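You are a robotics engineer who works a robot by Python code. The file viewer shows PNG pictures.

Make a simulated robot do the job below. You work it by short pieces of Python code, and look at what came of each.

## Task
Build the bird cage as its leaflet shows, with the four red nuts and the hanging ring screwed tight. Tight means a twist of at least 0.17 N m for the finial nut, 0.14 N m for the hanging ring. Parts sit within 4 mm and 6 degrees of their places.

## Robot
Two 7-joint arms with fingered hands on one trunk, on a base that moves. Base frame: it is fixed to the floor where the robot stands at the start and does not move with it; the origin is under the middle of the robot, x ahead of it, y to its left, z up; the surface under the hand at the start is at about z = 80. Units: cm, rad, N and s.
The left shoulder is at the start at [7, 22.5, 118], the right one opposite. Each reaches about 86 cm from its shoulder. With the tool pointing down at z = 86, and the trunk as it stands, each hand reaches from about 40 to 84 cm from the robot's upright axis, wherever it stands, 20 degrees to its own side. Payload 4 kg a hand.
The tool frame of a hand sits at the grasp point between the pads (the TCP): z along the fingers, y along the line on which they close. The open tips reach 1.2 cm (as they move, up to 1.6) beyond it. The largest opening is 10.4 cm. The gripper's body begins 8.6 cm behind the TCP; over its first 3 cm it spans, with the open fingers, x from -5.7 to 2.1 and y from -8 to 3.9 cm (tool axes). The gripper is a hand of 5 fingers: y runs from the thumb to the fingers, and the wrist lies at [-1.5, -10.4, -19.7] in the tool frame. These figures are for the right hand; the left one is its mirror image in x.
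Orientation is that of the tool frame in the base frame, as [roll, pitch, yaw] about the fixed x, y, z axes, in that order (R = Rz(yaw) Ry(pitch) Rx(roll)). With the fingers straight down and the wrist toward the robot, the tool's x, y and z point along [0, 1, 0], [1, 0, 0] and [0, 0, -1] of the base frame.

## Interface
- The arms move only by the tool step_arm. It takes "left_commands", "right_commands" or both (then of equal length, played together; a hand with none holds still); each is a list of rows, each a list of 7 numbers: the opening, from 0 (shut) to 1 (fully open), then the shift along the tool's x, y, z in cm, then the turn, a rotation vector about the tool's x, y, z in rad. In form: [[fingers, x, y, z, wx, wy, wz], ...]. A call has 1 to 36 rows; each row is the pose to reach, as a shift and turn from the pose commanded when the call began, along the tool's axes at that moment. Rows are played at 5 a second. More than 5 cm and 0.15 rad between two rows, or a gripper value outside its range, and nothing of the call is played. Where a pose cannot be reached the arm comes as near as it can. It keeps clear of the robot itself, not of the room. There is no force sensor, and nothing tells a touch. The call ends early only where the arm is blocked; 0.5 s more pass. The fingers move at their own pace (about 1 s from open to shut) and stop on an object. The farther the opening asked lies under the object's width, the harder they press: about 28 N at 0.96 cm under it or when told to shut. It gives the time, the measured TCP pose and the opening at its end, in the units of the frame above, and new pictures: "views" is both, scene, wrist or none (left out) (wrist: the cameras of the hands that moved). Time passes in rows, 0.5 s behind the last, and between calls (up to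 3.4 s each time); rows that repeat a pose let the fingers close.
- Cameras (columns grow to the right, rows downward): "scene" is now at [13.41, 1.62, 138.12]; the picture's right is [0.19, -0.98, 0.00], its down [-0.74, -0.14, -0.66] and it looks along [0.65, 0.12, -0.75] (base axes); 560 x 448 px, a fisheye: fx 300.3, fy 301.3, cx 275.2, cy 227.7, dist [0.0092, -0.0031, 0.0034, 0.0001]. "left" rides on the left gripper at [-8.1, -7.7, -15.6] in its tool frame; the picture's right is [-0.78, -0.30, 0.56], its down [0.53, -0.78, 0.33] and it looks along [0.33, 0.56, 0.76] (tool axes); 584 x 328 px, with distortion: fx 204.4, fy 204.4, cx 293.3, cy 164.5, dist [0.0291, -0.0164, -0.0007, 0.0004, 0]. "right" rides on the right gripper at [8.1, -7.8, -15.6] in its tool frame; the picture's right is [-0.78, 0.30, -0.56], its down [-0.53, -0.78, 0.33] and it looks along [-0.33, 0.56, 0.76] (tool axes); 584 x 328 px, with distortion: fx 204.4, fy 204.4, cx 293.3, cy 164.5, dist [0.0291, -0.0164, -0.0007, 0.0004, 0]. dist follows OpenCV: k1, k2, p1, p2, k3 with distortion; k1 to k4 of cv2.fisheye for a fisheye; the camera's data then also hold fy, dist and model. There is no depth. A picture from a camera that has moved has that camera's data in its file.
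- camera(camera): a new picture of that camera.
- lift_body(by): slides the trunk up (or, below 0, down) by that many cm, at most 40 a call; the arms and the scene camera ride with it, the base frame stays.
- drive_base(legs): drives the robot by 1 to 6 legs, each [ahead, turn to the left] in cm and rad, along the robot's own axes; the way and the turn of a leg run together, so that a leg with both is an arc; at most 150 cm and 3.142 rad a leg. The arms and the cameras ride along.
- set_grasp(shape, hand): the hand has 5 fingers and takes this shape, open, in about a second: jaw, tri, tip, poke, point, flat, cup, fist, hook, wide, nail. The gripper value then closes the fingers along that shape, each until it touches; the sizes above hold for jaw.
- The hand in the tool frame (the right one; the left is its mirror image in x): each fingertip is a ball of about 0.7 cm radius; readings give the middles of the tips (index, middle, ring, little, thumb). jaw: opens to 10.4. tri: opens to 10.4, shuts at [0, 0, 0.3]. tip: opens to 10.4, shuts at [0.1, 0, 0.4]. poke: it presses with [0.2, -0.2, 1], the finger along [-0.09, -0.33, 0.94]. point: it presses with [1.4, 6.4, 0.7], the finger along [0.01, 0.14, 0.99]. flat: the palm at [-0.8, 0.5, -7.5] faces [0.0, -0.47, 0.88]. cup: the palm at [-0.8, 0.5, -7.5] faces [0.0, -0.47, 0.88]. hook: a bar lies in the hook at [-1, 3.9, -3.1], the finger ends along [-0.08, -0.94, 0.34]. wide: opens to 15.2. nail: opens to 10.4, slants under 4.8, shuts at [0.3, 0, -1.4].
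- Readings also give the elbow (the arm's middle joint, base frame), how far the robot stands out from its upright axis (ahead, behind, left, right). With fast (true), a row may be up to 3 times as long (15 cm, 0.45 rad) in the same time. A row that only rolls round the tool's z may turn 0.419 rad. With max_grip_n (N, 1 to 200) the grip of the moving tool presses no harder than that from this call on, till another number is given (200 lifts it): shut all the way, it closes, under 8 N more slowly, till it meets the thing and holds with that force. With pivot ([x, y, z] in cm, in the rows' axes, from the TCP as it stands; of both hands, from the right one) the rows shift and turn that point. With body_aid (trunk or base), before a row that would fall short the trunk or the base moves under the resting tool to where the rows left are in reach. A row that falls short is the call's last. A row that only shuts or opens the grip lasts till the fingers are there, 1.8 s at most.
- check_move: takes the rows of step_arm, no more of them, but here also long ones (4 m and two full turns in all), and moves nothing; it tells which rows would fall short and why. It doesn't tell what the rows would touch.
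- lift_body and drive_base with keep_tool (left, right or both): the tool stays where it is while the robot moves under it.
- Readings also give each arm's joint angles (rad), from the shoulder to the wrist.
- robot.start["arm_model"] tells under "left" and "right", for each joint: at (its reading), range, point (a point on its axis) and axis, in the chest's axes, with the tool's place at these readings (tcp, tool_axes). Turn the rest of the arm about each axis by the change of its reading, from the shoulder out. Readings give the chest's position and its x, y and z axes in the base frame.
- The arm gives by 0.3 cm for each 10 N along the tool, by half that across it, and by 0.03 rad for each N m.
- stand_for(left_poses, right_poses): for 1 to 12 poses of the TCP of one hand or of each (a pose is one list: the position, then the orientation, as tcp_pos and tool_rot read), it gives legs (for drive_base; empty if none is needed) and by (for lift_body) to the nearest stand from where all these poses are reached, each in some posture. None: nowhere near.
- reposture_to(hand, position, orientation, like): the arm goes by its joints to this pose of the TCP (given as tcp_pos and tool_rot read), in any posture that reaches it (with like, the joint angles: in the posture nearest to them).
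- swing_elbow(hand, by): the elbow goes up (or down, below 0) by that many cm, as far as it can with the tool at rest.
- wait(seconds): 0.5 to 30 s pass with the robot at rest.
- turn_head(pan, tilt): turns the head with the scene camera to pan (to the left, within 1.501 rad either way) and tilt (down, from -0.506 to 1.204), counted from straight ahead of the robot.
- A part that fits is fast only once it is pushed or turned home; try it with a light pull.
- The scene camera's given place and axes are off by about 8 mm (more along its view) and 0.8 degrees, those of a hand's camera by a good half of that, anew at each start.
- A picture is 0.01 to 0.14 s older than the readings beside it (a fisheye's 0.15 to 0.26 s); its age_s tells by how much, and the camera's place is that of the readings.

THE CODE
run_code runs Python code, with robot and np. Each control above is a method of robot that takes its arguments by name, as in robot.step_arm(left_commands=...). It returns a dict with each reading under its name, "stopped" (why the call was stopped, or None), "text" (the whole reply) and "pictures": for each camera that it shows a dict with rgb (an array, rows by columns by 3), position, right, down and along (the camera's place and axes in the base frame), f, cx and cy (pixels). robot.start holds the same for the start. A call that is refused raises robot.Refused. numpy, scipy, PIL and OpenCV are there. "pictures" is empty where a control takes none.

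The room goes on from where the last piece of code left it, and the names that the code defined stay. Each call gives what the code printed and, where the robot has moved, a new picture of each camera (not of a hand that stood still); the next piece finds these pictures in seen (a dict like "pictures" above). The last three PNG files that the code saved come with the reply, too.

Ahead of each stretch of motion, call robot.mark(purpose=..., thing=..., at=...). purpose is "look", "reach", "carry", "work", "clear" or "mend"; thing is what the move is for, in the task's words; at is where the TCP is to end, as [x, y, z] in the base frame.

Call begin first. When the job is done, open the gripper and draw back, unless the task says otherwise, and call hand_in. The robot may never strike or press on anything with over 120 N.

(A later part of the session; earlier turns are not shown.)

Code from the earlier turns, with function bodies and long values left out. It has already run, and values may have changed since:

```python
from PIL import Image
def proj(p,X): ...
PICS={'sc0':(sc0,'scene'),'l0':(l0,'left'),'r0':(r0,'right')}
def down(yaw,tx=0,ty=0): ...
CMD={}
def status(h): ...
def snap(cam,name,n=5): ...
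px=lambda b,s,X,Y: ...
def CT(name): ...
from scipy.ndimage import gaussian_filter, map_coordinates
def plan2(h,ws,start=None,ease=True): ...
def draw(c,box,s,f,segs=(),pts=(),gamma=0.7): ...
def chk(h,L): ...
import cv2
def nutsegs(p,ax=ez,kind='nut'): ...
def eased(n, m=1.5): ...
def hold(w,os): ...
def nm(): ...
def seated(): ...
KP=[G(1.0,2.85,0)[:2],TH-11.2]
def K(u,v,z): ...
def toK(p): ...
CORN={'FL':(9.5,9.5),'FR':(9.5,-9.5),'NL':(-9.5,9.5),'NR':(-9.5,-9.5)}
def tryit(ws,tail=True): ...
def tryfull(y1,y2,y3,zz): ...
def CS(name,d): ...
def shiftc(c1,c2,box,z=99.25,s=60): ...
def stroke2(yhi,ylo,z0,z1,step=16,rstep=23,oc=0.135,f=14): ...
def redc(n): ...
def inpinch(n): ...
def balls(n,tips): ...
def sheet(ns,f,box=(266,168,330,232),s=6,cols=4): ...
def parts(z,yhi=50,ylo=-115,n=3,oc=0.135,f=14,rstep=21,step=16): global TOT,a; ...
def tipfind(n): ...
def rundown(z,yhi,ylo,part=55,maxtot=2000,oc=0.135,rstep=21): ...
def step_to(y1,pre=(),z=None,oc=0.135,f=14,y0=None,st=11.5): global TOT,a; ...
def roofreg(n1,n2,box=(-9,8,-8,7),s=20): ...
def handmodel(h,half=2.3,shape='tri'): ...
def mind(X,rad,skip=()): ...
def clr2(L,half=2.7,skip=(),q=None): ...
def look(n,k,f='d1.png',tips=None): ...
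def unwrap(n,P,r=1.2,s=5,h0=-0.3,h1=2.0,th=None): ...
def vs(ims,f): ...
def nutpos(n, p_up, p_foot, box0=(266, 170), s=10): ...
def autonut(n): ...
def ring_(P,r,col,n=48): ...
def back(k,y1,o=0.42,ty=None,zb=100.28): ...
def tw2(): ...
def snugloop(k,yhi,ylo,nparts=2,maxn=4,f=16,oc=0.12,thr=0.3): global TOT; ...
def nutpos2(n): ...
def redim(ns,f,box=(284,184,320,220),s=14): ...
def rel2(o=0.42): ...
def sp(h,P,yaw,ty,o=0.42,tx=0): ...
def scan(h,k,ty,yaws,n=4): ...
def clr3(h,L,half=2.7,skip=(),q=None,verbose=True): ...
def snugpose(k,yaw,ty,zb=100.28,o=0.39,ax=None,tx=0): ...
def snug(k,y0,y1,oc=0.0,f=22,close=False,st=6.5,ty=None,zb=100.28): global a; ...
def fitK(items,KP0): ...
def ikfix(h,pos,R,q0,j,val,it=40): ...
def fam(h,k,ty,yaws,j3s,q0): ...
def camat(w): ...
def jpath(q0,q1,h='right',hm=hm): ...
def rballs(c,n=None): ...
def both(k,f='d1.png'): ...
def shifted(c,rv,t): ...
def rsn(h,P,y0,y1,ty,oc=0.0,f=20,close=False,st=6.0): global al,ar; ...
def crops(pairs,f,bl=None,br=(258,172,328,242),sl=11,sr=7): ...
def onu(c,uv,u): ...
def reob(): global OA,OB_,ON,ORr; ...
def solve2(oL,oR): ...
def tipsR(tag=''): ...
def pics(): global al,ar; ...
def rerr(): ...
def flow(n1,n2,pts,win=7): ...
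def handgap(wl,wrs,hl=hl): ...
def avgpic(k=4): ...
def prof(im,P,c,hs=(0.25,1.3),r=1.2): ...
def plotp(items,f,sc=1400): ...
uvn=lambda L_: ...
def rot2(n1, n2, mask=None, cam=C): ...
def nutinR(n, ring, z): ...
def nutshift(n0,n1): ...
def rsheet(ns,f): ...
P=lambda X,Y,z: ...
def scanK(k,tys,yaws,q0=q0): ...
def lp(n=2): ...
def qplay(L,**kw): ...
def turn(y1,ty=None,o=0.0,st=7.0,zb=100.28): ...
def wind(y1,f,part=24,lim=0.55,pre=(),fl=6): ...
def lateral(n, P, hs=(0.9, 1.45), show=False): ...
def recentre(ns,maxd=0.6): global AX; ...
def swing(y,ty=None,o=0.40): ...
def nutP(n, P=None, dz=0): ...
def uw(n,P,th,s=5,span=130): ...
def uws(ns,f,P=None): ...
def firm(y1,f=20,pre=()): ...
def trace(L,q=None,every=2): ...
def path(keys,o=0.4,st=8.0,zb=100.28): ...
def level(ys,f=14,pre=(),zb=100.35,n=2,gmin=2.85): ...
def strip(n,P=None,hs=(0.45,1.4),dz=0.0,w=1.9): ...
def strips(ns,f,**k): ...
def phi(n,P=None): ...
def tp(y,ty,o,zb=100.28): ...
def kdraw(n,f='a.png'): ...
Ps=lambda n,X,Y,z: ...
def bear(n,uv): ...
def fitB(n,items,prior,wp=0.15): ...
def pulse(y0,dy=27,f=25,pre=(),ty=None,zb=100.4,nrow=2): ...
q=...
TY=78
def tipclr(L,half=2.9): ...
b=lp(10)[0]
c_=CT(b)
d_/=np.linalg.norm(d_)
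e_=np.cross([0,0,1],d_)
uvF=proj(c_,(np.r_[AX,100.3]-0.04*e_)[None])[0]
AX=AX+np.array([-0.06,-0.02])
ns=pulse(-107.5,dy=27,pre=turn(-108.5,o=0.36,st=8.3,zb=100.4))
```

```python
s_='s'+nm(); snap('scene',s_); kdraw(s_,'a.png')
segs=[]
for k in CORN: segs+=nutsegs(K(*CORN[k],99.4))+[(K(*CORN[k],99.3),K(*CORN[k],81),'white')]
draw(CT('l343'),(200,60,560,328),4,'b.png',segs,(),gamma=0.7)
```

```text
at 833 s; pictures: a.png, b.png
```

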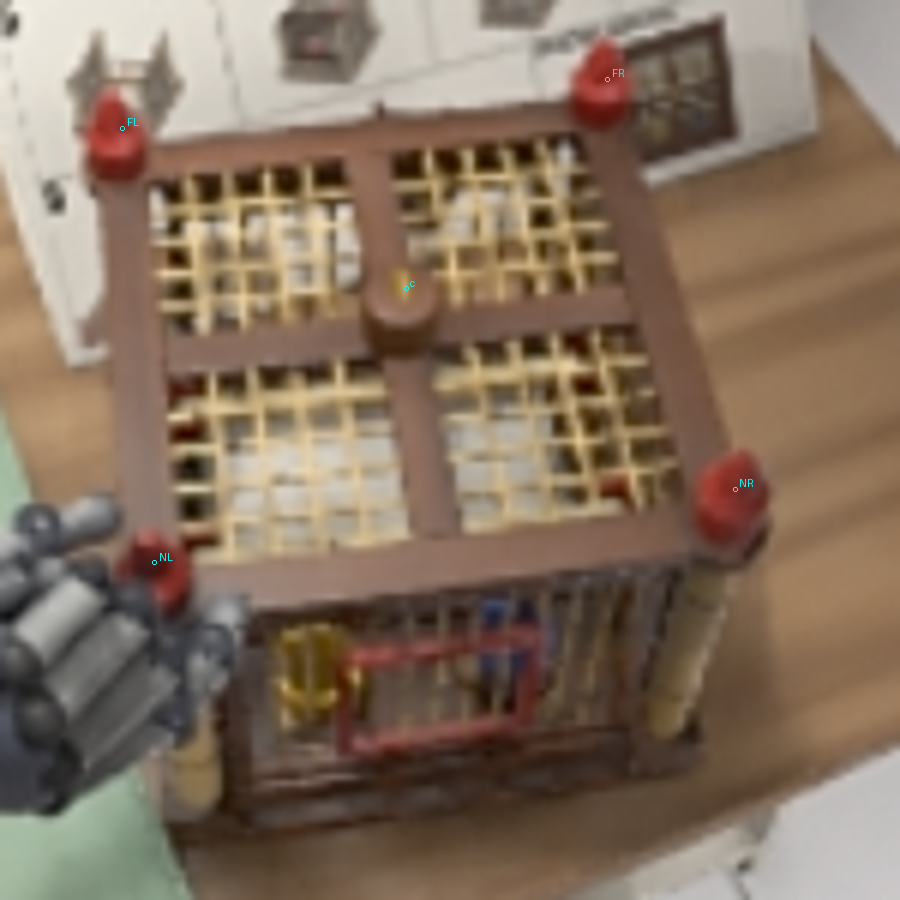

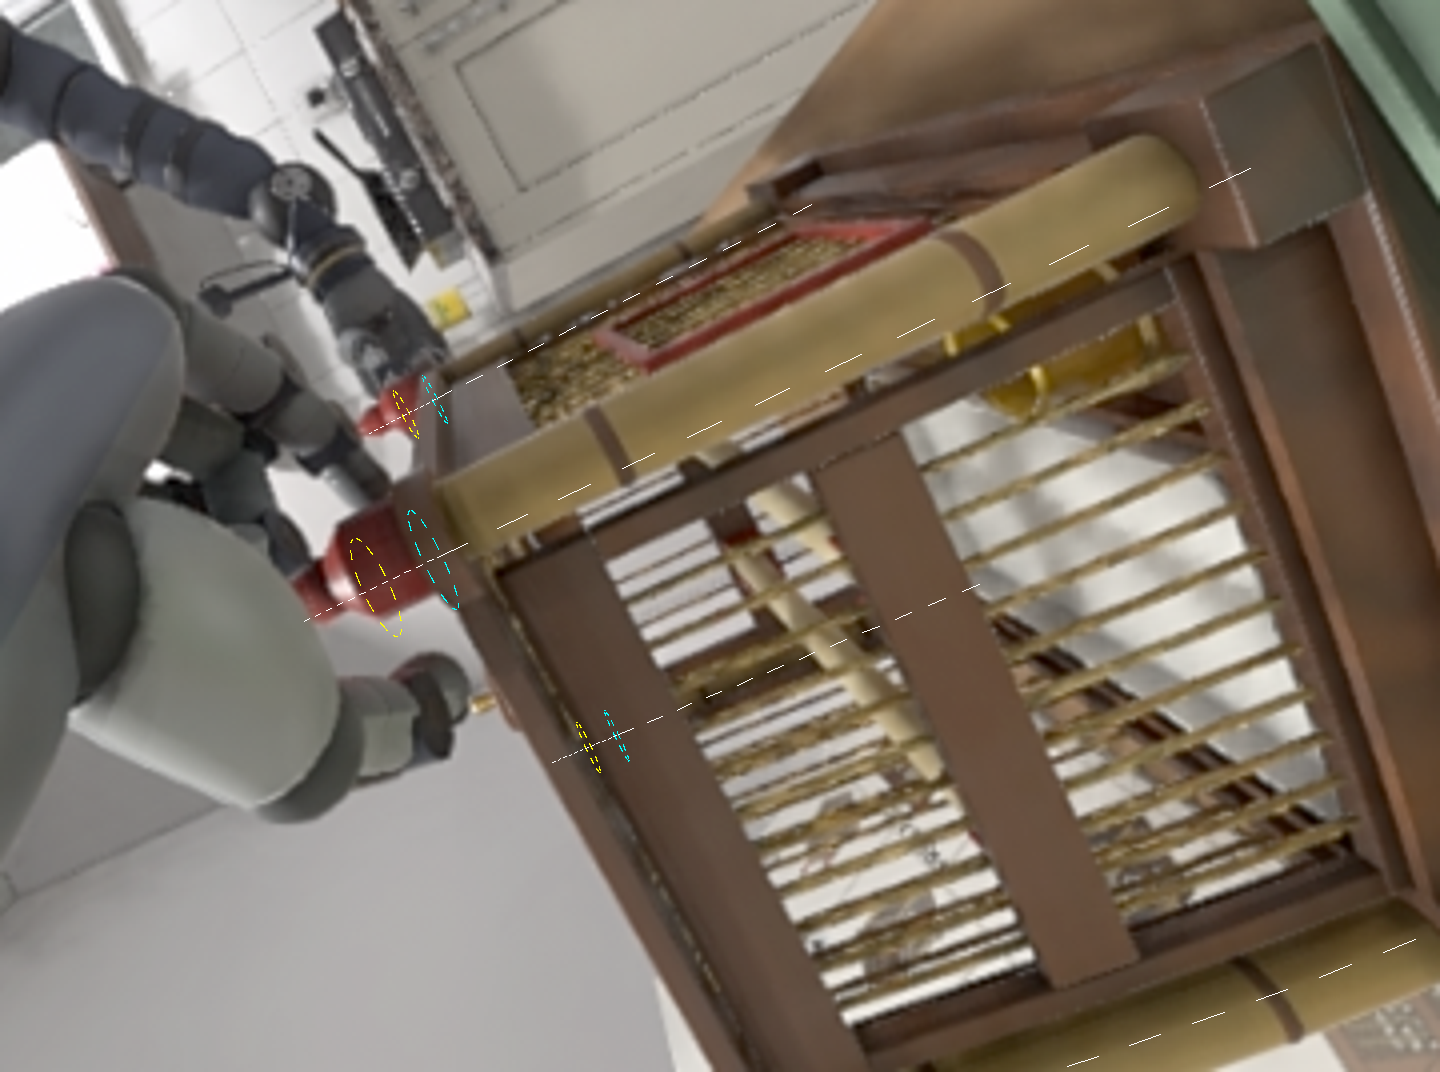

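```python
print(CMD,s_)
fitK([(CORN['NL'],Ps(s_,156,585,100.9),0.7),(CORN['NR'],Ps(s_,731,501,100.9),1),(CORN['FR'],Ps(s_,602,98,100.9),1),((0,0),Ps(s_,399,309,101.35),1)],[63,-9.3,2])
KP[0]=np.array(KP[0])+[0.27,0.07]; KP[1]+=0.26; print(KP,K(-9.5,9.5,0),K(-9.5,-9.5,0)); reob()
AX=K(-9.5,-9.5,0)[:2]; TY=67; FWD=0.12
w1=tp(-75,TY,0.42,100.4); Rw=down(*w1[3:6])
L=plan2('left',[dict(t=[0,0,-4.0],d=[-0.5,0,0.4],o=0.42,v=2),dict(p=[46.5,-1,102],yaw=-115,ty=74,v=4,w=8),dict(p=w1[:3]+Rw@[0,0,-6]+[0,2.5,0],yaw=-84,ty=TY,v=4,w=8),dict(p=w1[:3]+Rw@[0,0,-2.4],yaw=-76,v=2.5),dict(p=w1[:3],yaw=-75,v=1.5)])
print(tipclr(L),len(L)); qe=trace(L,every=2); chk('left',L)
trace([tp(y,TY,0,100.4) for y in np.arange(-75,-45,7)],q=qe,every=2)
_=trace([tp(y,TY,0,100.4) for y in np.arange(-75,-150,-7)],q=qe,every=2)
```

```text
{'left': array([  53.89,   -0.14,  100.52, -134.8 ,    0.  ,   78.  ,    0.38]), 'right': array([ 60.  , -40.  , 103.  , -27.  ,  -0.  ,  80.  ,   0.42])} s344
[63.03 -9.13  2.5 ] [-0.08  0.13 -0.27 -0.05  0.29  0.    0.04 -0.04]
[array([63.3 , -9.06]), np.float64(2.7590345031289614)] [53.36 -0.03  0.  ] [ 54.27 -19.     0.  ]
['0.9nutNL', '1.7nutNL', '2.0nutNL', '2.4nutNL', '2.8nutNL', '3.5nutNL', '4.7roof_', '4.9roof_', '3.4nutNR', '2.3nutNR', '1.5nutNR', '1.1nutNR', '0.5roof_'] 13
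[-135.   -0.   78.] [ 1.12  1.33 -2.1   2.19 -2.29 -0.48  1.66] dq 0.11 mg 0.33 e 0.00 clr 2.9 nutNL elb [ 42.  45. 127.]
[-129.   -1.   77.] [ 0.8   1.4  -1.84  2.32 -2.05 -0.43  1.34] dq 0.28 mg 0.20 e 0.00 clr 4.4 nutNL elb [ 40.  47. 126.]
[-115.   -1.   74.] [ 0.48  1.22 -1.65  2.48 -1.18 -0.64  0.38] dq 0.43 mg 0.04 e 0.00 clr 4.9 nutNL elb [ 40.  45. 120.]
[-101.   -1.   71.] [ 0.39  0.78 -1.52  2.46 -0.79 -1.06 -0.07] dq 0.24 mg 0.05 e 0.00 clr 5.9 nutNL elb [ 41.  36. 109.]
[-88.  -1.  68.] [ 0.3   0.33 -1.37  2.26 -0.74 -1.34 -0.26] dq 0.21 mg 0.25 e 0.00 clr 5.9 nutNR elb [ 37.  23. 101.]
[-78.   0.  67.] [ 0.25  0.1  -1.24  2.04 -0.82 -1.37 -0.29] dq 0.10 mg 0.48 e 0.00 clr 3.9 nutNR elb [ 34.  16. 100.]
[-75.   0.  67.] [ 0.23  0.08 -1.16  1.96 -0.83 -1.31 -0.28] dq 0.04 mg 0.48 e 0.00 clr 2.2 roof_3 elb [ 33.  16. 100.]
every row is in reach
left fingertips at the last pose, as now bent (base frame): [[55.1, -21.6, 100.3], [50.1, -19.8, 103.1], [49.9, -19.5, 105.0], [49.6, -19.5, 106.3], [53.6, -16.5, 100.4]]
[-75.   0.  67.] [ 0.22  0.07 -1.15  1.96 -0.84 -1.3  -0.29] dq 0.01 mg 0.47 e 0.00 clr 2.2 roof_3 elb [33. 16. 99.]
[-61.   0.  67.] [ 0.18 -0.1  -1.11  1.8  -1.04 -1.44 -0.22] dq 0.10 mg 0.30 e 0.00 clr 2.2 nutNR elb [ 30.  11. 100.]
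[-47.   0.  67.] [ 0.19 -0.26 -1.06  1.61 -1.19 -1.58 -0.12] dq 0.10 mg 0.14 e 0.00 clr 2.2 nutNR elb [ 29.   6. 101.]
[-75.   0.  67.] [ 0.22  0.07 -1.15  1.96 -0.84 -1.3  -0.29] dq 0.01 mg 0.47 e 0.00 clr 2.2 roof_3 elb [33. 16. 99.]
[-89.   0.  67.] [ 0.24  0.24 -1.13  2.07 -0.62 -1.11 -0.38] dq 0.11 mg 0.44 e 0.00 clr 1.7 roof_4 elb [ 35.  21. 100.]
[-103.    0.   67.] [ 0.32  0.41 -1.14  2.14 -0.37 -0.9  -0.46] dq 0.13 mg 0.37 e 0.00 clr 1.2 roof_4 elb [ 39.  25. 102.]
[-117.    0.   67.] [ 0.46  0.58 -1.19  2.14 -0.09 -0.65 -0.54] dq 0.14 mg 0.37 e 0.00 clr 1.1 roof_4 elb [ 43.  29. 106.]
[-131.    0.   67.] [ 0.7   0.71 -1.36  2.09  0.22 -0.36 -0.67] dq 0.16 mg 0.43 e 0.00 clr 1.2 roof_4 elb [ 48.  32. 112.]
[-145.    0.   67.] [ 1.12  0.75 -1.77  1.98  0.51 -0.01 -0.79] dq 0.24 mg 0.54 e 0.00 clr -0.7 discNL_5 elb [ 53.  31. 120.]
at 833 s; pictures: scene
```

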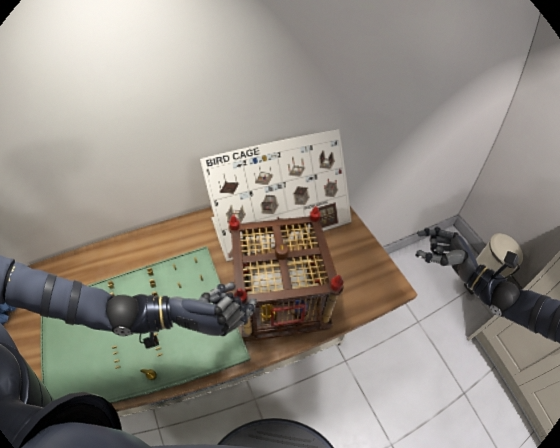

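```python
robot.mark(purpose='reach',thing='near-right red nut',at=[round(float(x),1) for x in w1[:3]])
qplay(L); b=lp(10)[0]; status('left'); strips([b],'a.png',dz=0.1); print(phi(b),CT(b)['position'])
def ksegs():
    segs=[]
    for k in CORN: segs+=nutsegs(K(*CORN[k],99.4))+[(K(*CORN[k],99.3),K(*CORN[k],81),'white')]
    return segs+[(K(0,0,99.3),K(0,0,102.5),'white')]
draw(CT(b),(230,130,480,328),5,'b.png',ksegs(),(),gamma=0.7)
Image.fromarray(cv2.resize((255*(PICS[b][0]['rgb'][180:230,275:325]/255.)**0.7).astype(np.uint8),None,fx=16,fy=16,interpolation=cv2.INTER_CUBIC)).save('c.png')
```

```text
l345 t 836.1 yaw -75.0 [[0.05, 2.76, 0.33], [0.0, -2.88, 0.21]] gap 5.64 tw (0.05, 0.12)
left t 836.1 cmd [ 54.09 -19.05 100.59 -75.     0.    67.     0.42] | err [ 0.06 -0.1  -0.01] rot [ 0.36 -0.36 -0.06] open 4.43 q [ 0.66  0.18 -1.54  1.96 -0.58 -1.62  0.07] elb [45.52, 15.15, 105.58]
171.83906560395295 [ 35.1  -16.25  99.37]
at 836 s; pictures: scene, left, a.png, b.png, c.png
```

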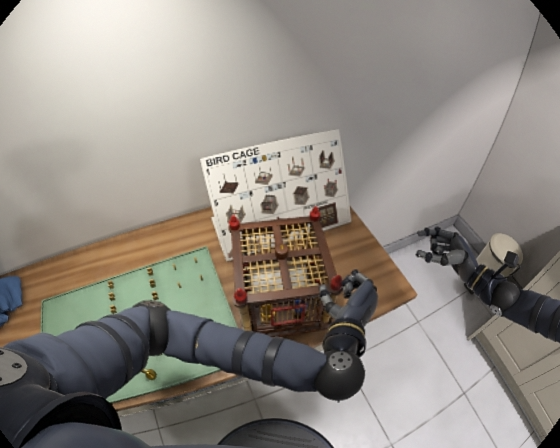

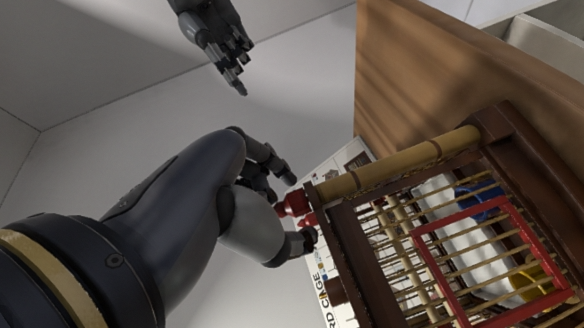

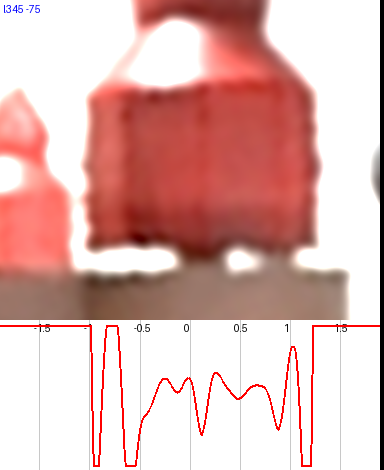

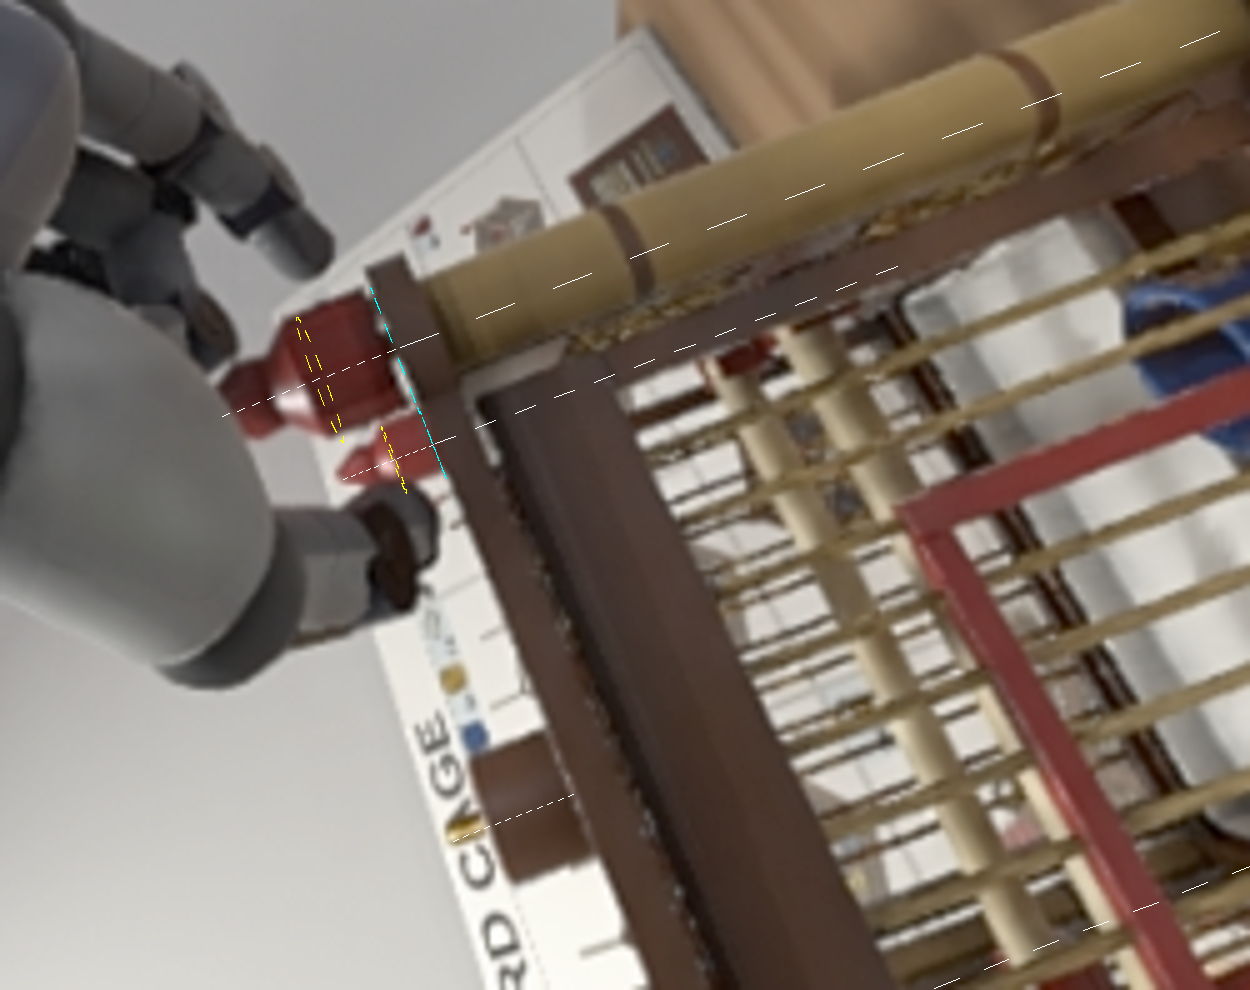

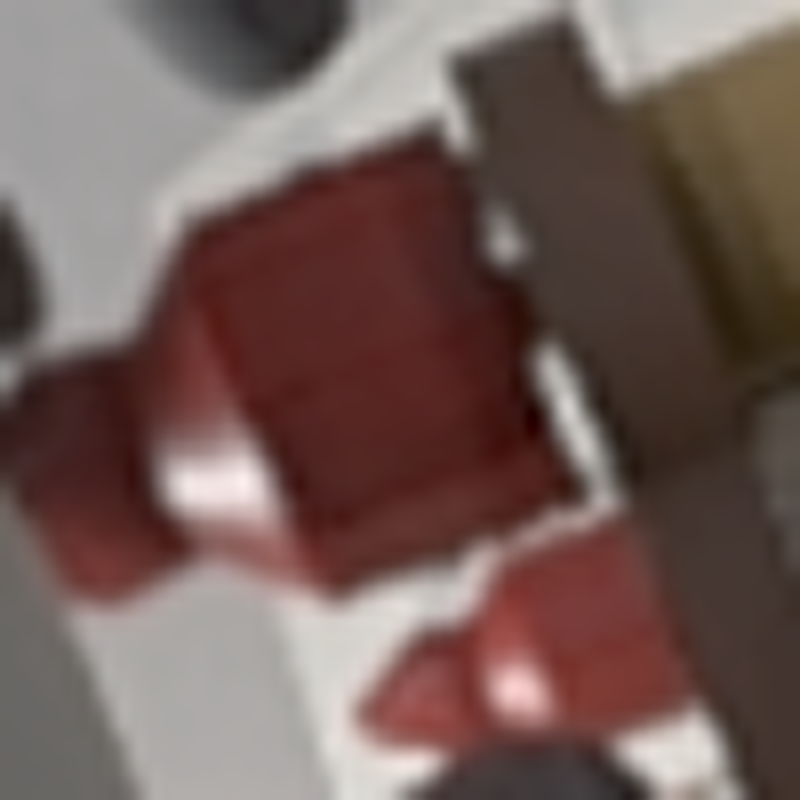

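```python
def gapw(n,P=None,sr=((-0.8,-0.25),(0.4,0.6))):
    P=AX if P is None else P
    c=CT(n); d=np.r_[P[:2],0]-np.r_[c['position'][:2],0]; d/=np.linalg.norm(d); e=np.cross([0,0,1],d); out=[]
    lin=(c['rgb'].astype(float)/255)**2.2
    for s0,s1 in sr:
        ss=np.linspace(s0,s1,12); H=np.arange(-0.4,0.55,0.01); Sg,Hg=np.meshgrid(ss,H); X=np.r_[P[:2],99.45]-Sg.ravel()[:,None]*e+Hg.ravel()[:,None]*np.array([0,0,1.]); uv=proj(c,X)
        g=map_coordinates(lin[...,1],[uv[:,1],uv[:,0]],order=1).reshape(Sg.shape).mean(1); base=np.interp(H,[H[0],H[-1]],[g[:8].mean(),g[-8:].mean()])
        out.append((round(float((g-base).sum()*0.01),4),round(float(g.max()),2)))
    return out
bg=(PICS[b][0]['rgb'][212:215,292:296,1].astype(float)/255)**2.2; print(gapw(b),bg.round(2)); print(((PICS[b][0]['rgb'][184:189,296:301,1].astype(float)/255)**2.2).round(2))
c_=CT(b); d_=np.r_[AX-c_['position'][:2],0]; d_/=np.linalg.norm(d_); e_=np.cross([0,0,1],d_)
uvF=proj(c_,(np.r_[AX,100.3]-0.11*e_)[None])[0]; q5=lambda X,Y:px((230,130),5,X,Y)
fitB(b,[(CORN['FR'],q5(338,476),0.7),((0,0),q5(447,834),1),(CORN['NR'],uvF,1.5)],np.r_[KP[0],KP[1]],wp=0.3); print(AX,K(-9.5,-9.5,0)); reob()
AX=K(-9.5,-9.5,0)[:2]; FWD=0
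L=path([(-10,20),(30,0)],o=0.40,st=8.3,zb=100.35)
qe=trace(L,every=3); chk('left',L)
_=trace([tp(y,0,0,100.35) for y in np.arange(30,-200,-16)],q=qe,every=2)
```

```text
[(0.0499, 0.33), (0.0174, 0.12)] [[0.07 0.01 0.   0.  ]
 [0.06 0.01 0.   0.  ]
 [0.05 0.02 0.01 0.  ]]
[[0.42 0.37 0.35 0.39 0.41]
 [0.38 0.34 0.39 0.41 0.43]
 [0.37 0.4  0.43 0.43 0.44]
 [0.42 0.44 0.43 0.4  0.31]
 [0.43 0.39 0.25 0.12 0.05]]
[63.36 -9.2   2.57] [ 0.    0.02 -0.    0.02 -0.04 -0.01]
[ 54.27 -19.  ] [ 54.29 -19.12   0.  ]
[-68.   0.  62.] [ 0.56  0.1  -1.4   1.92 -0.61 -1.65  0.02] dq 0.14 mg 0.35 e 0.00 clr 2.2 nutNR elb [ 42.  13. 104.]
[-49.   0.  48.] [ 0.34 -0.16 -1.07  1.8  -0.76 -1.72 -0.02] dq 0.10 mg 0.24 e 0.00 clr 2.1 nutNR elb [ 34.   7. 101.]
[-30.   0.  34.] [ 0.31 -0.33 -0.88  1.71 -0.82 -1.81  0.16] dq 0.08 mg 0.07 e 0.00 clr 1.8 nutNR elb [ 32.   3. 102.]
[-10.   0.  20.] [ 0.33 -0.38 -0.77  1.69 -0.78 -1.91  0.47] dq 0.11 mg 0.02 e 0.00 clr 1.6 nutNR elb [ 32.   1. 103.]
[10.  0. 10.] [ 0.36 -0.39 -0.73  1.67 -0.79 -2.    0.82] dq 0.12 mg 0.01 e 0.36 clr 1.6 nutNR elb [ 32.   1. 104.]
[30.  0.  0.] [ 0.33 -0.39 -0.7   1.66 -0.87 -2.    1.15] dq 0.12 mg 0.01 e 2.20 clr 1.6 nutNR elb [ 32.   1. 104.]
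every row is in reach
left fingertips at the last pose, as now bent (base frame): [[56.7, -17.7, 100.2], [53.6, -18.6, 105.3], [52.3, -17.4, 106.1], [51.8, -16.4, 106.8], [51.7, -20.6, 100.4]]
[30.  0.  0.] [ 0.33 -0.39 -0.7   1.66 -0.87 -2.    1.15] dq 0.00 mg 0.01 e 2.20 clr 1.6 nutNR elb [ 32.   1. 104.]
[-2.  0.  0.] [ 0.3  -0.26 -0.74  1.88 -0.56 -1.87  0.77] dq 0.19 mg 0.13 e 0.00 clr 1.6 nutNR elb [ 33.   5. 102.]
[-34.   0.   0.] [ 0.38 -0.05 -0.73  2.   -0.07 -1.73  0.45] dq 0.26 mg 0.28 e 0.00 clr 1.6 nutNR elb [ 37.  11. 101.]
[-66.   0.   0.] [ 0.54  0.18 -0.77  1.97  0.5  -1.54  0.14] dq 0.29 mg 0.47 e 0.00 clr 1.6 nutNR elb [ 44.  16. 104.]
[-98.   0.   0.] [ 0.75  0.3  -0.88  1.8   1.04 -1.39 -0.34] dq 0.26 mg 0.62 e 0.00 clr 1.6 nutNR elb [ 49.  19. 109.]
[-130.    0.    0.] [ 0.95  0.28 -1.04  1.55  1.46 -1.44 -0.92] dq 0.29 mg 0.57 e 0.00 clr 1.6 nutNR elb [ 53.  17. 114.]
[-162.    0.    0.] [ 1.14  0.17 -1.24  1.28  1.73 -1.62 -1.47] dq 0.27 mg 0.39 e 0.00 clr 1.6 nutNR elb [ 55.  12. 118.]
[-194.    0.    0.] [ 1.3   0.01 -1.48  1.06  1.87 -1.8  -1.99] dq 0.26 mg 0.21 e 0.00 clr 1.6 nutNR elb [ 55.   7. 123.]
at 836 s; pictures: scene
```

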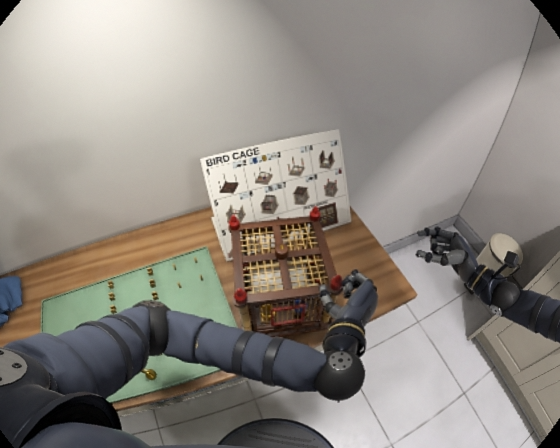

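```python
ZV=100.8
def vp(y,o,z=None): return np.r_[AX,ZV if z is None else z,y,0,0,o]
def vroll(y0,y1,o,st):
    n=2
    while np.diff(np.r_[0,eased(n)]).max()*abs(y1-y0)>st: n+=1
    return [vp(y0+(y1-y0)*t,o) for t in eased(n)]
def vstroke(ys,pre,f=8,o=0.05,st=19):
    ns=[]; y=ys[0]; qplay(list(pre)+[vp(y,0.27),vp(y,o)],max_grip_n=f); a,g,d=lp(2); ns.append(a); ok=g>3.15
    for y1 in ys[1:]:
        if not ok: break
        qplay(vroll(y,y1,o,st)); y=y1; a,g,d=lp(2); ns.append(a); ok=g>3.05 and abs(d[0])<0.45
    if not ok: qplay(hold(CMD['left'],[0.38])); ns.append(lp(4)[0])
    return ns,ok
L=path([(-20,22),(10,0)],o=0.40,st=8.3,zb=100.44); print(tipclr(L)); chk('left',L)
robot.mark(purpose='work',thing='near-right red nut',at=[round(float(x),1) for x in vp(-190,0)[:3]])
ns,ok=vstroke([10,-90,-190],L); status('left'); print(ok); sheet(ns,'a.png',cols=4,s=7)
```

```text
['0.6roof_', '0.7roof_', '0.8roof_', '0.9nutNR', '0.9nutNR', '0.9nutNR', '0.8roof_', '0.7roof_', '0.5roof_', '0.5roof_', '0.4roof_', '0.4roof_', '0.5roof_', '0.4roof_']
every row is in reach
left fingertips at the last pose, as now bent (base frame): [[57.0, -18.7, 100.3], [53.8, -18.4, 105.4], [53.0, -16.8, 106.2], [52.9, -15.7, 106.9], [51.4, -19.6, 100.5]]
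    l346 t 843.1 yaw 10.0 [[0.01, 1.75, 0.21], [0.01, -1.7, 0.23]] gap 3.45 tw (0.0, -0.02)
    l347 t 845.1 yaw -90.0 [[-0.09, 1.59, 0.29], [0.15, -1.72, 0.34]] gap 3.32 tw (-0.24, -0.05)
    l348 t 847.0 yaw -190.0 [[-0.09, 1.59, 0.29], [-0.1, -1.81, 0.34]] gap 3.4 tw (0.01, -0.05)
left t 847.0 cmd [  54.29  -19.12  100.8  -190.      0.      0.      0.05] | err [-0.1 -0.1 -0.1] rot [-0.    0.33 -0.15] open 2.32 q [ 1.41  0.03 -1.67  1.08  2.07 -1.66 -1.98] elb [56.11, 7.16, 126.06]
True
at 847 s; pictures: scene, left, a.png
```

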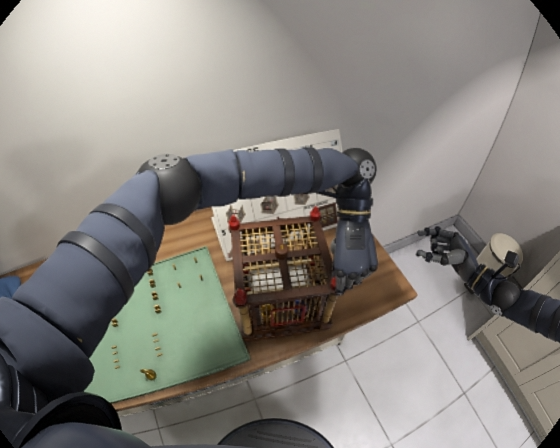

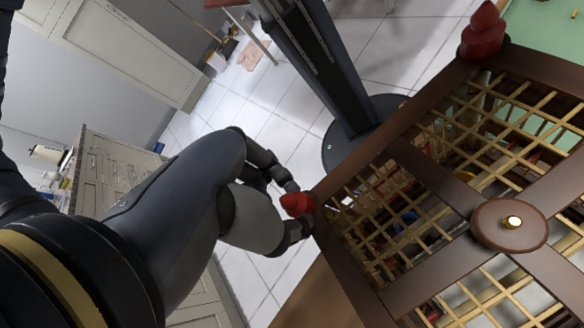

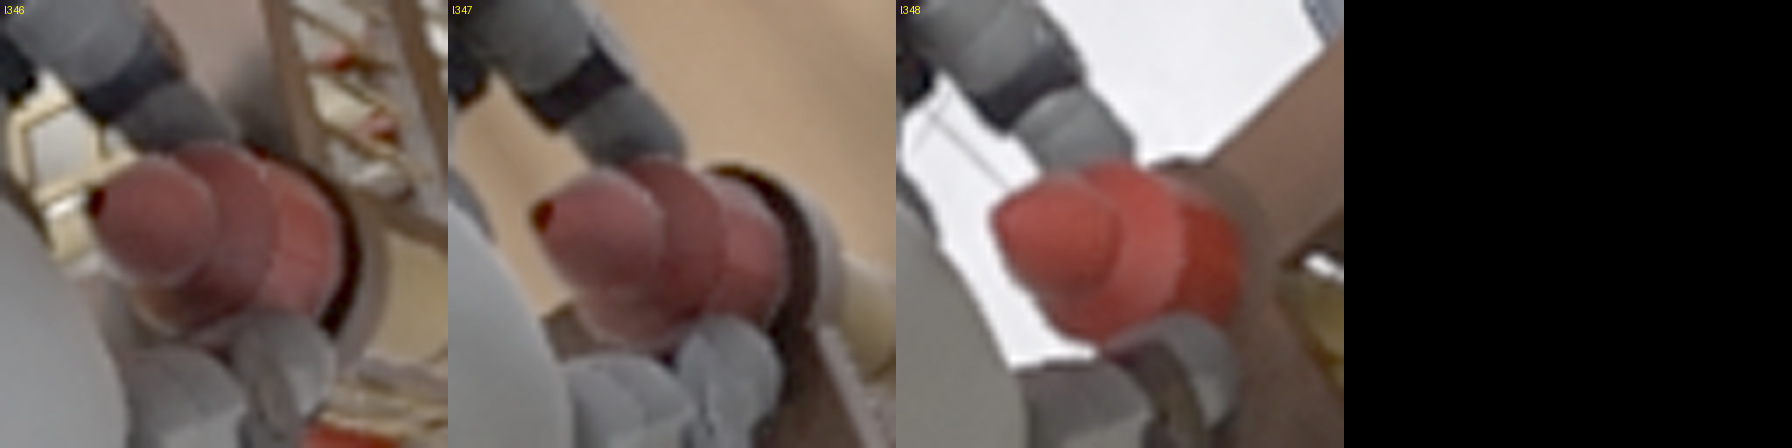

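```python
pre=hold(CMD['left'],[0.36])+vroll(-190,10,0.39,23)
ns,ok=vstroke([10,-90,-190],pre); status('left'); print(ok); sheet(ns,'a.png',cols=4,s=7)
```

```text
l349 t 852.8 yaw 10.0 [[0.01, 1.57, 0.42], [0.05, -1.66, 0.27]] gap 3.23 tw (-0.04, 0.15)
    l350 t 854.7 yaw -90.0 [[0.01, 1.57, 0.42], [-0.03, -1.68, 0.16]] gap 3.26 tw (0.04, 0.26)
    l351 t 856.5 yaw -190.0 [[-0.01, 1.47, 0.4], [-0.05, -1.8, 0.13]] gap 3.28 tw (0.04, 0.27)
left t 856.5 cmd [  54.29  -19.12  100.8  -190.      0.      0.      0.05] | err [ 0.04 -0.05 -0.08] rot [-0.19  0.24 -0.21] open 1.99 q [ 1.42  0.03 -1.69  1.07  2.1  -1.65 -1.99] elb [55.84, 7.02, 126.1]
True
at 858 s; pictures: scene, left, a.png
```

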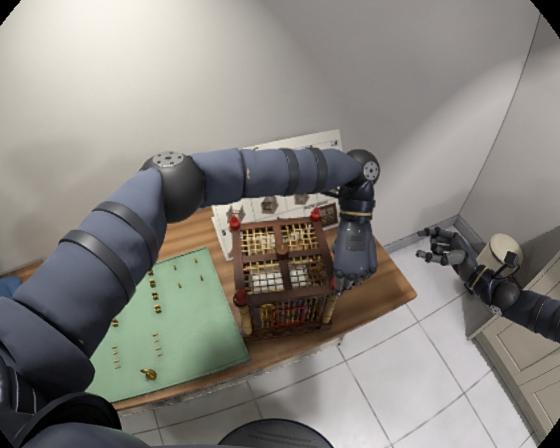

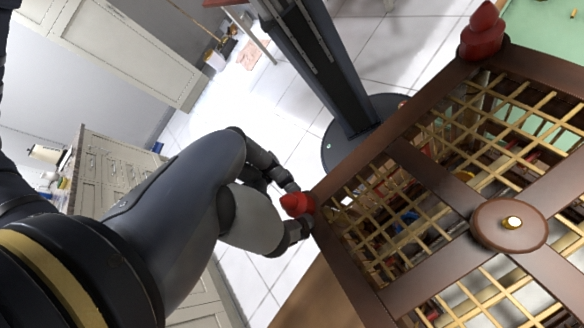

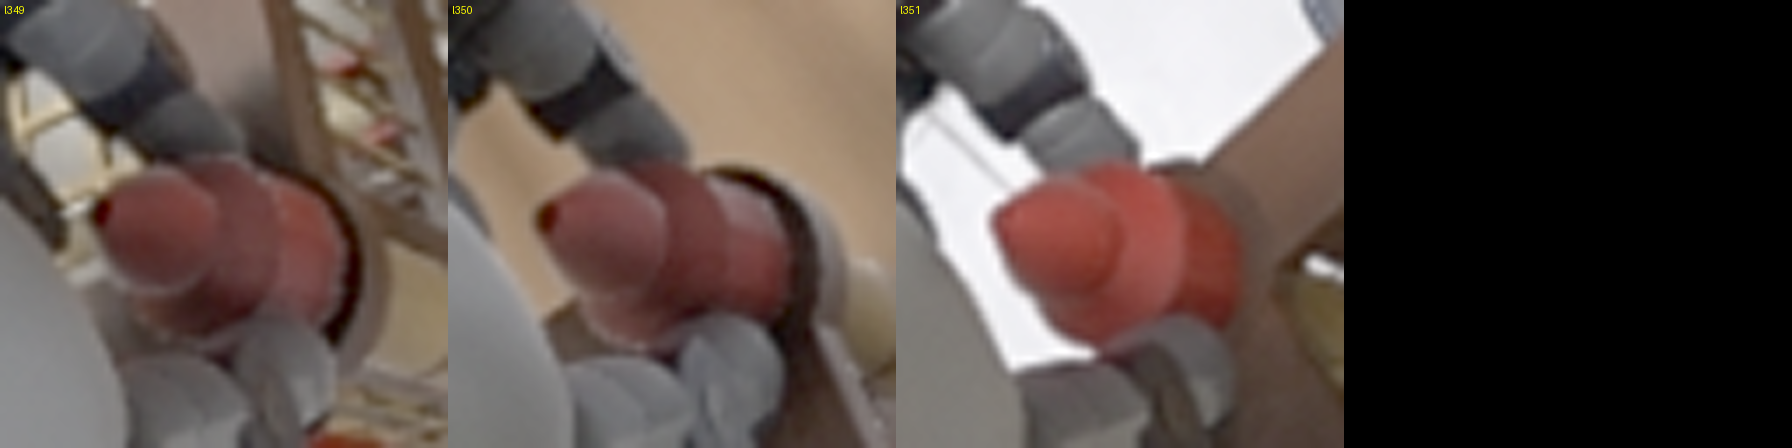

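```python
def vstroke(ys,pre,f=8,o=0.05,st=19,lim=0.3):
    ns=[]; y=ys[0]; qplay(list(pre)+[vp(y,0.27),vp(y,o)],max_grip_n=f); a,g,d=lp(2); ns.append(a); ok=g>3.1
    for y1 in ys[1:]:
        if not ok: break
        n=int(np.ceil(abs(y1-y)/st)); qplay([vp(y+(y1-y)*(i+1)/n,o) for i in range(n)]); y=y1; a,g,d=lp(2); ns.append(a); ok=g>3.0 and d[0]<lim and d[0]>-0.45
    if not ok: qplay(hold(CMD['left'],[0.38])); ns.append(lp(4)[0])
    return ns,ok
ZV=100.72
pre=hold(CMD['left'],[0.36])+vroll(-190,10,0.39,23)
ns,ok=vstroke([10,-40,-85,-130,-175],pre,st=17); status('left'); print(ok); sheet(ns,'a.png',cols=3,s=7)
```

```text
l352 t 867.6 yaw 10.0 [[-0.07, 1.69, 0.44], [-0.15, -1.82, 0.26]] gap 3.52 tw (0.08, 0.18)
    l353 t 870.7 yaw -40.0 [[-0.08, 1.73, 0.48], [-0.04, -1.92, 0.36]] gap 3.65 tw (-0.04, 0.12)
    l354 t 871.8 yaw -85.0 [[-0.06, 1.68, 0.4], [-0.26, -1.76, 0.37]] gap 3.45 tw (0.2, 0.03)
    l355 t 873.0 yaw -130.0 [[0.01, 1.63, 0.43], [-0.13, -1.76, 0.3]] gap 3.4 tw (0.14, 0.13)
    l356 t 874.3 yaw -175.0 [[0.01, 1.63, 0.43], [-0.1, -1.71, 0.21]] gap 3.35 tw (0.11, 0.22)
left t 874.3 cmd [  54.29  -19.12  100.72 -175.      0.      0.      0.05] | err [-0.07 -0.02 -0.04] rot [0.19 0.4  0.15] open 2.08 q [ 1.44  0.12 -1.72  1.17  2.16 -1.48 -1.77] elb [56.68, 9.59, 126.7]
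True
at 874 s; pictures: scene, left, a.png
```

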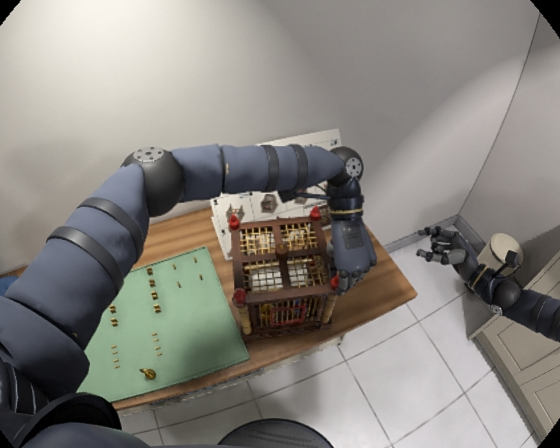

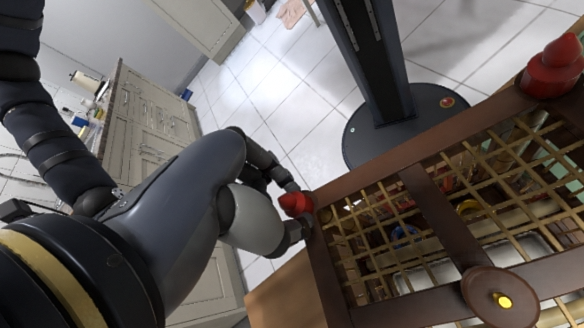

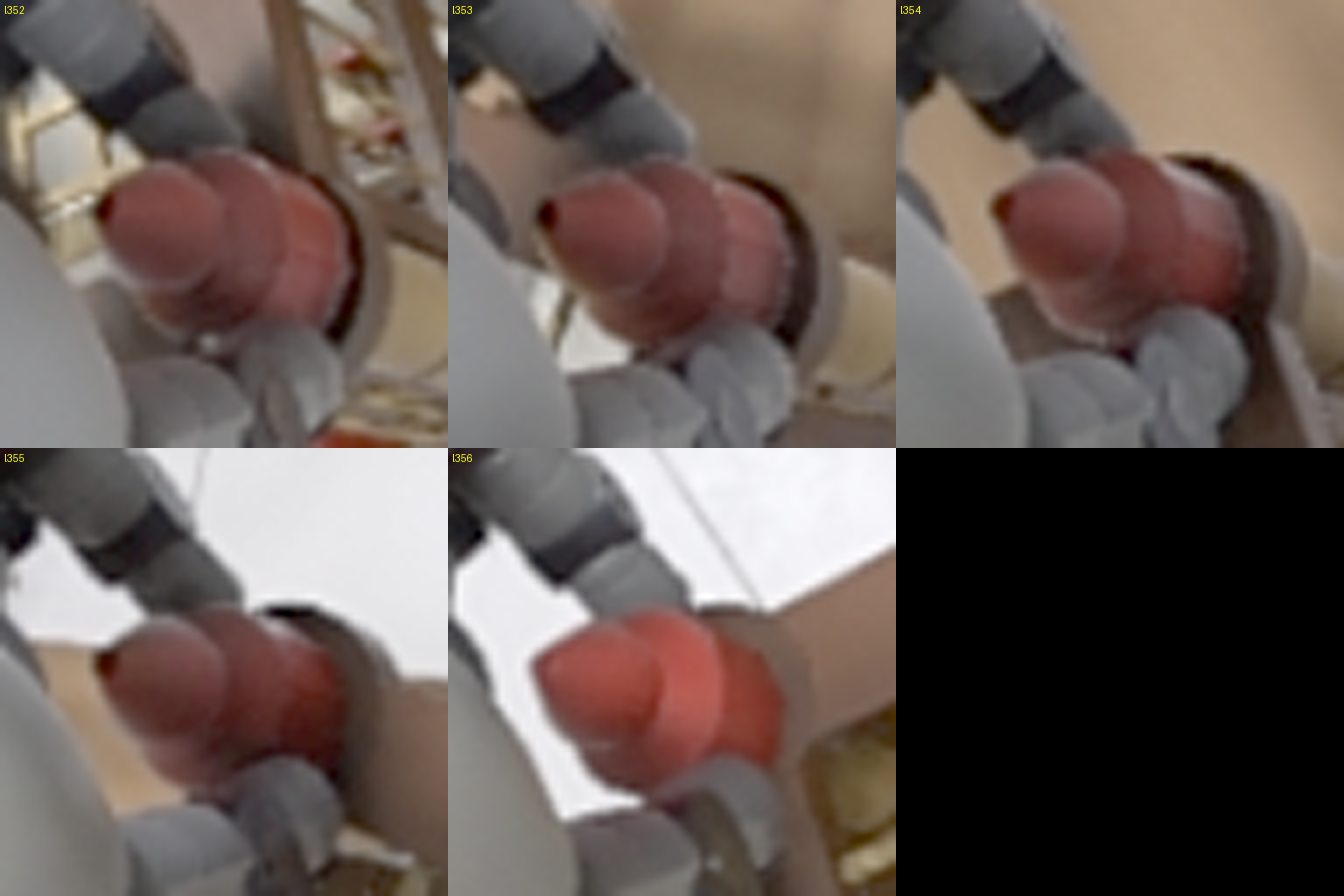

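```python
FWD=0.1
L=hold(CMD['left'],[0.37])+vroll(-175,-105,0.40,23)
c0=CMD['left'].copy(); CMD['left']=L[-1].copy(); L2=path([(-75,67)],o=0.40,st=8.3,zb=100.4); CMD['left']=c0
L+=L2; print(tipclr(L)); clr3('left',L); chk('left',L)
robot.mark(purpose='reach',thing='near-right red nut',at=[round(float(x),1) for x in L[-1][:3]])
qplay(L); b=lp(10)[0]; status('left'); strips([b],'a.png',dz=0.1); print(phi(b),gapw(b))
draw(CT(b),(230,130,480,328),5,'b.png',ksegs(),(),gamma=0.7)
```

```text
['0.4roof_', '0.4roof_', '0.4roof_', '0.4roof_', '0.4roof_', '0.5roof_', '0.5roof_', '0.5roof_', '0.5roof_', '0.5roof_', '0.5roof_', '0.5roof_', '0.5roof_', '0.5roof_', '0.5roof_']
worst (1.63, 'nutNR', 0, [0.8, 1.2, -4.8]) margin 0.23 ikerr 0.0 j6 [-1.5 -1.2 -0.9 -0.8 -0.9 -1.2 -1.5 -1.8] dq 0.42 wrist-sh 35 q [ 1.03  0.13 -1.86  1.96 -0.29 -1.78  0.42] elb [ 52.  11. 114.]
every row is in reach
left fingertips at the last pose, as now bent (base frame): [[54.8, -20.7, 100.3], [49.1, -20.4, 103.5], [49.1, -20.2, 105.3], [49.1, -20.0, 106.6], [53.8, -17.6, 100.3]]
    l357 t 879.5 yaw -75.0 [[0.03, 2.78, 0.4], [0.04, -2.99, 0.29]] gap 5.77 tw (-0.01, 0.11)
left t 879.5 cmd [ 54.09 -19.18 100.59 -75.     0.    67.     0.4 ] | err [ 0.08 -0.12 -0.14] rot [ 0.12  0.11 -0.27] open 3.98 q [ 1.22  0.05 -2.03  1.96 -0.11 -1.82  0.64] elb [54.45, 8.46, 119.07]
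171.8623131409365 [(-0.0007, 0.01), (-0.0012, 0.01)]
at 880 s; pictures: scene, left, a.png, b.png
```

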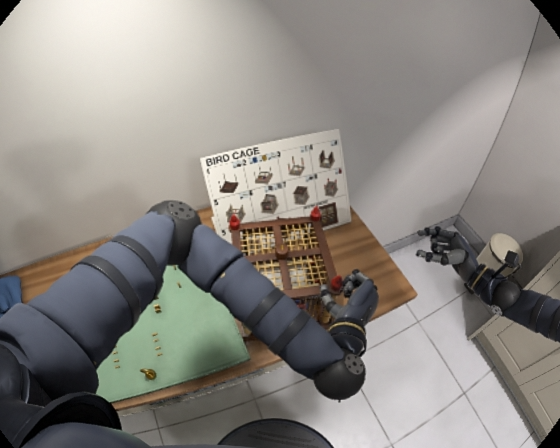

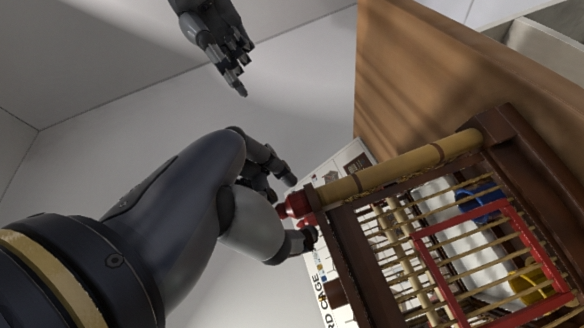

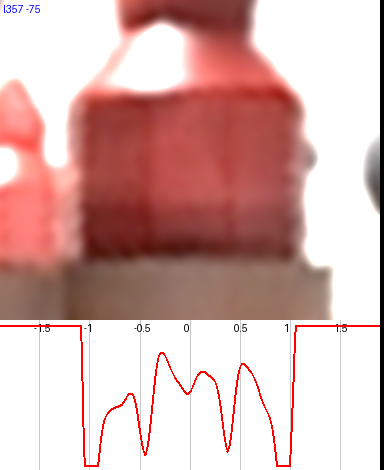

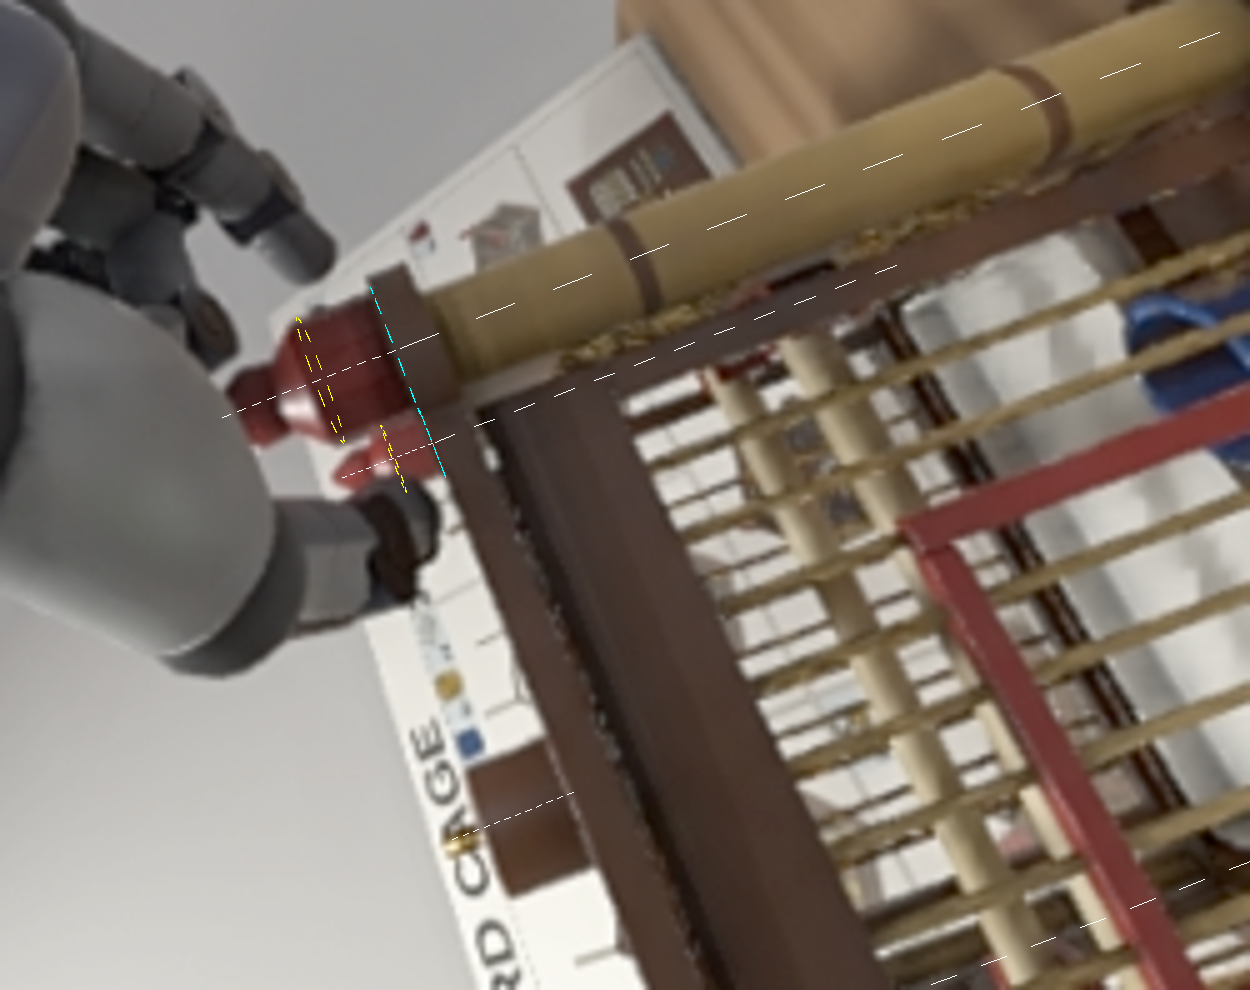

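```python
c_=CT(b); d_=np.r_[AX-c_['position'][:2],0]; d_/=np.linalg.norm(d_); e_=np.cross([0,0,1],d_)
uvF=proj(c_,(np.r_[AX,100.3]+0.04*e_)[None])[0]
fitB(b,[(CORN['FR'],q5(334,481),0.7),((0,0),q5(443,845),1),(CORN['NR'],uvF,1.5)],np.r_[KP[0],KP[1]],wp=0.4); print(AX,K(-9.5,-9.5,0)); reob()
assert np.linalg.norm(AX-K(-9.5,-9.5,0)[:2])<0.35; AX=K(-9.5,-9.5,0)[:2]; FWD=0.12
robot.mark(purpose='work',thing='near-right red nut',at=[round(float(x),1) for x in tp(-105,67,0)[:3]])
ns=pulse(-78,dy=27,pre=[tp(-77,67,0.36,100.4)]); status('left')
strips(ns,'a.png',dz=0.1); print([(n,phi(n).round(1)) for n in ns])
```

```text
[63.34 -9.18  2.43] [ 0.01 -0.01  0.   -0.01  0.01 -0.01]
[ 54.29 -19.12] [ 54.25 -19.07   0.  ]
    l358 t 881.5 yaw -78.0 [[-0.1, 1.58, 0.47], [-0.02, -1.57, 0.35]] gap 3.15 tw (-0.08, 0.12)
    l359 t 883.8 yaw -105.3 [[0.05, 2.75, 0.31], [-0.06, -2.78, 0.36]] gap 5.53 tw (0.11, -0.05)
left t 883.8 cmd [  54.06  -19.02  100.59 -105.3     0.     67.      0.38] | err [-0.04 -0.12 -0.03] rot [ 0.08 -0.36 -0.17] open 3.8 q [ 1.25  0.4  -2.08  2.14 -0.4  -1.2   0.49] elb [56.25, 19.4, 120.82]
[('l358', np.float64(168.8)), ('l359', np.float64(141.5))]
at 884 s; pictures: scene, left, a.png
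```

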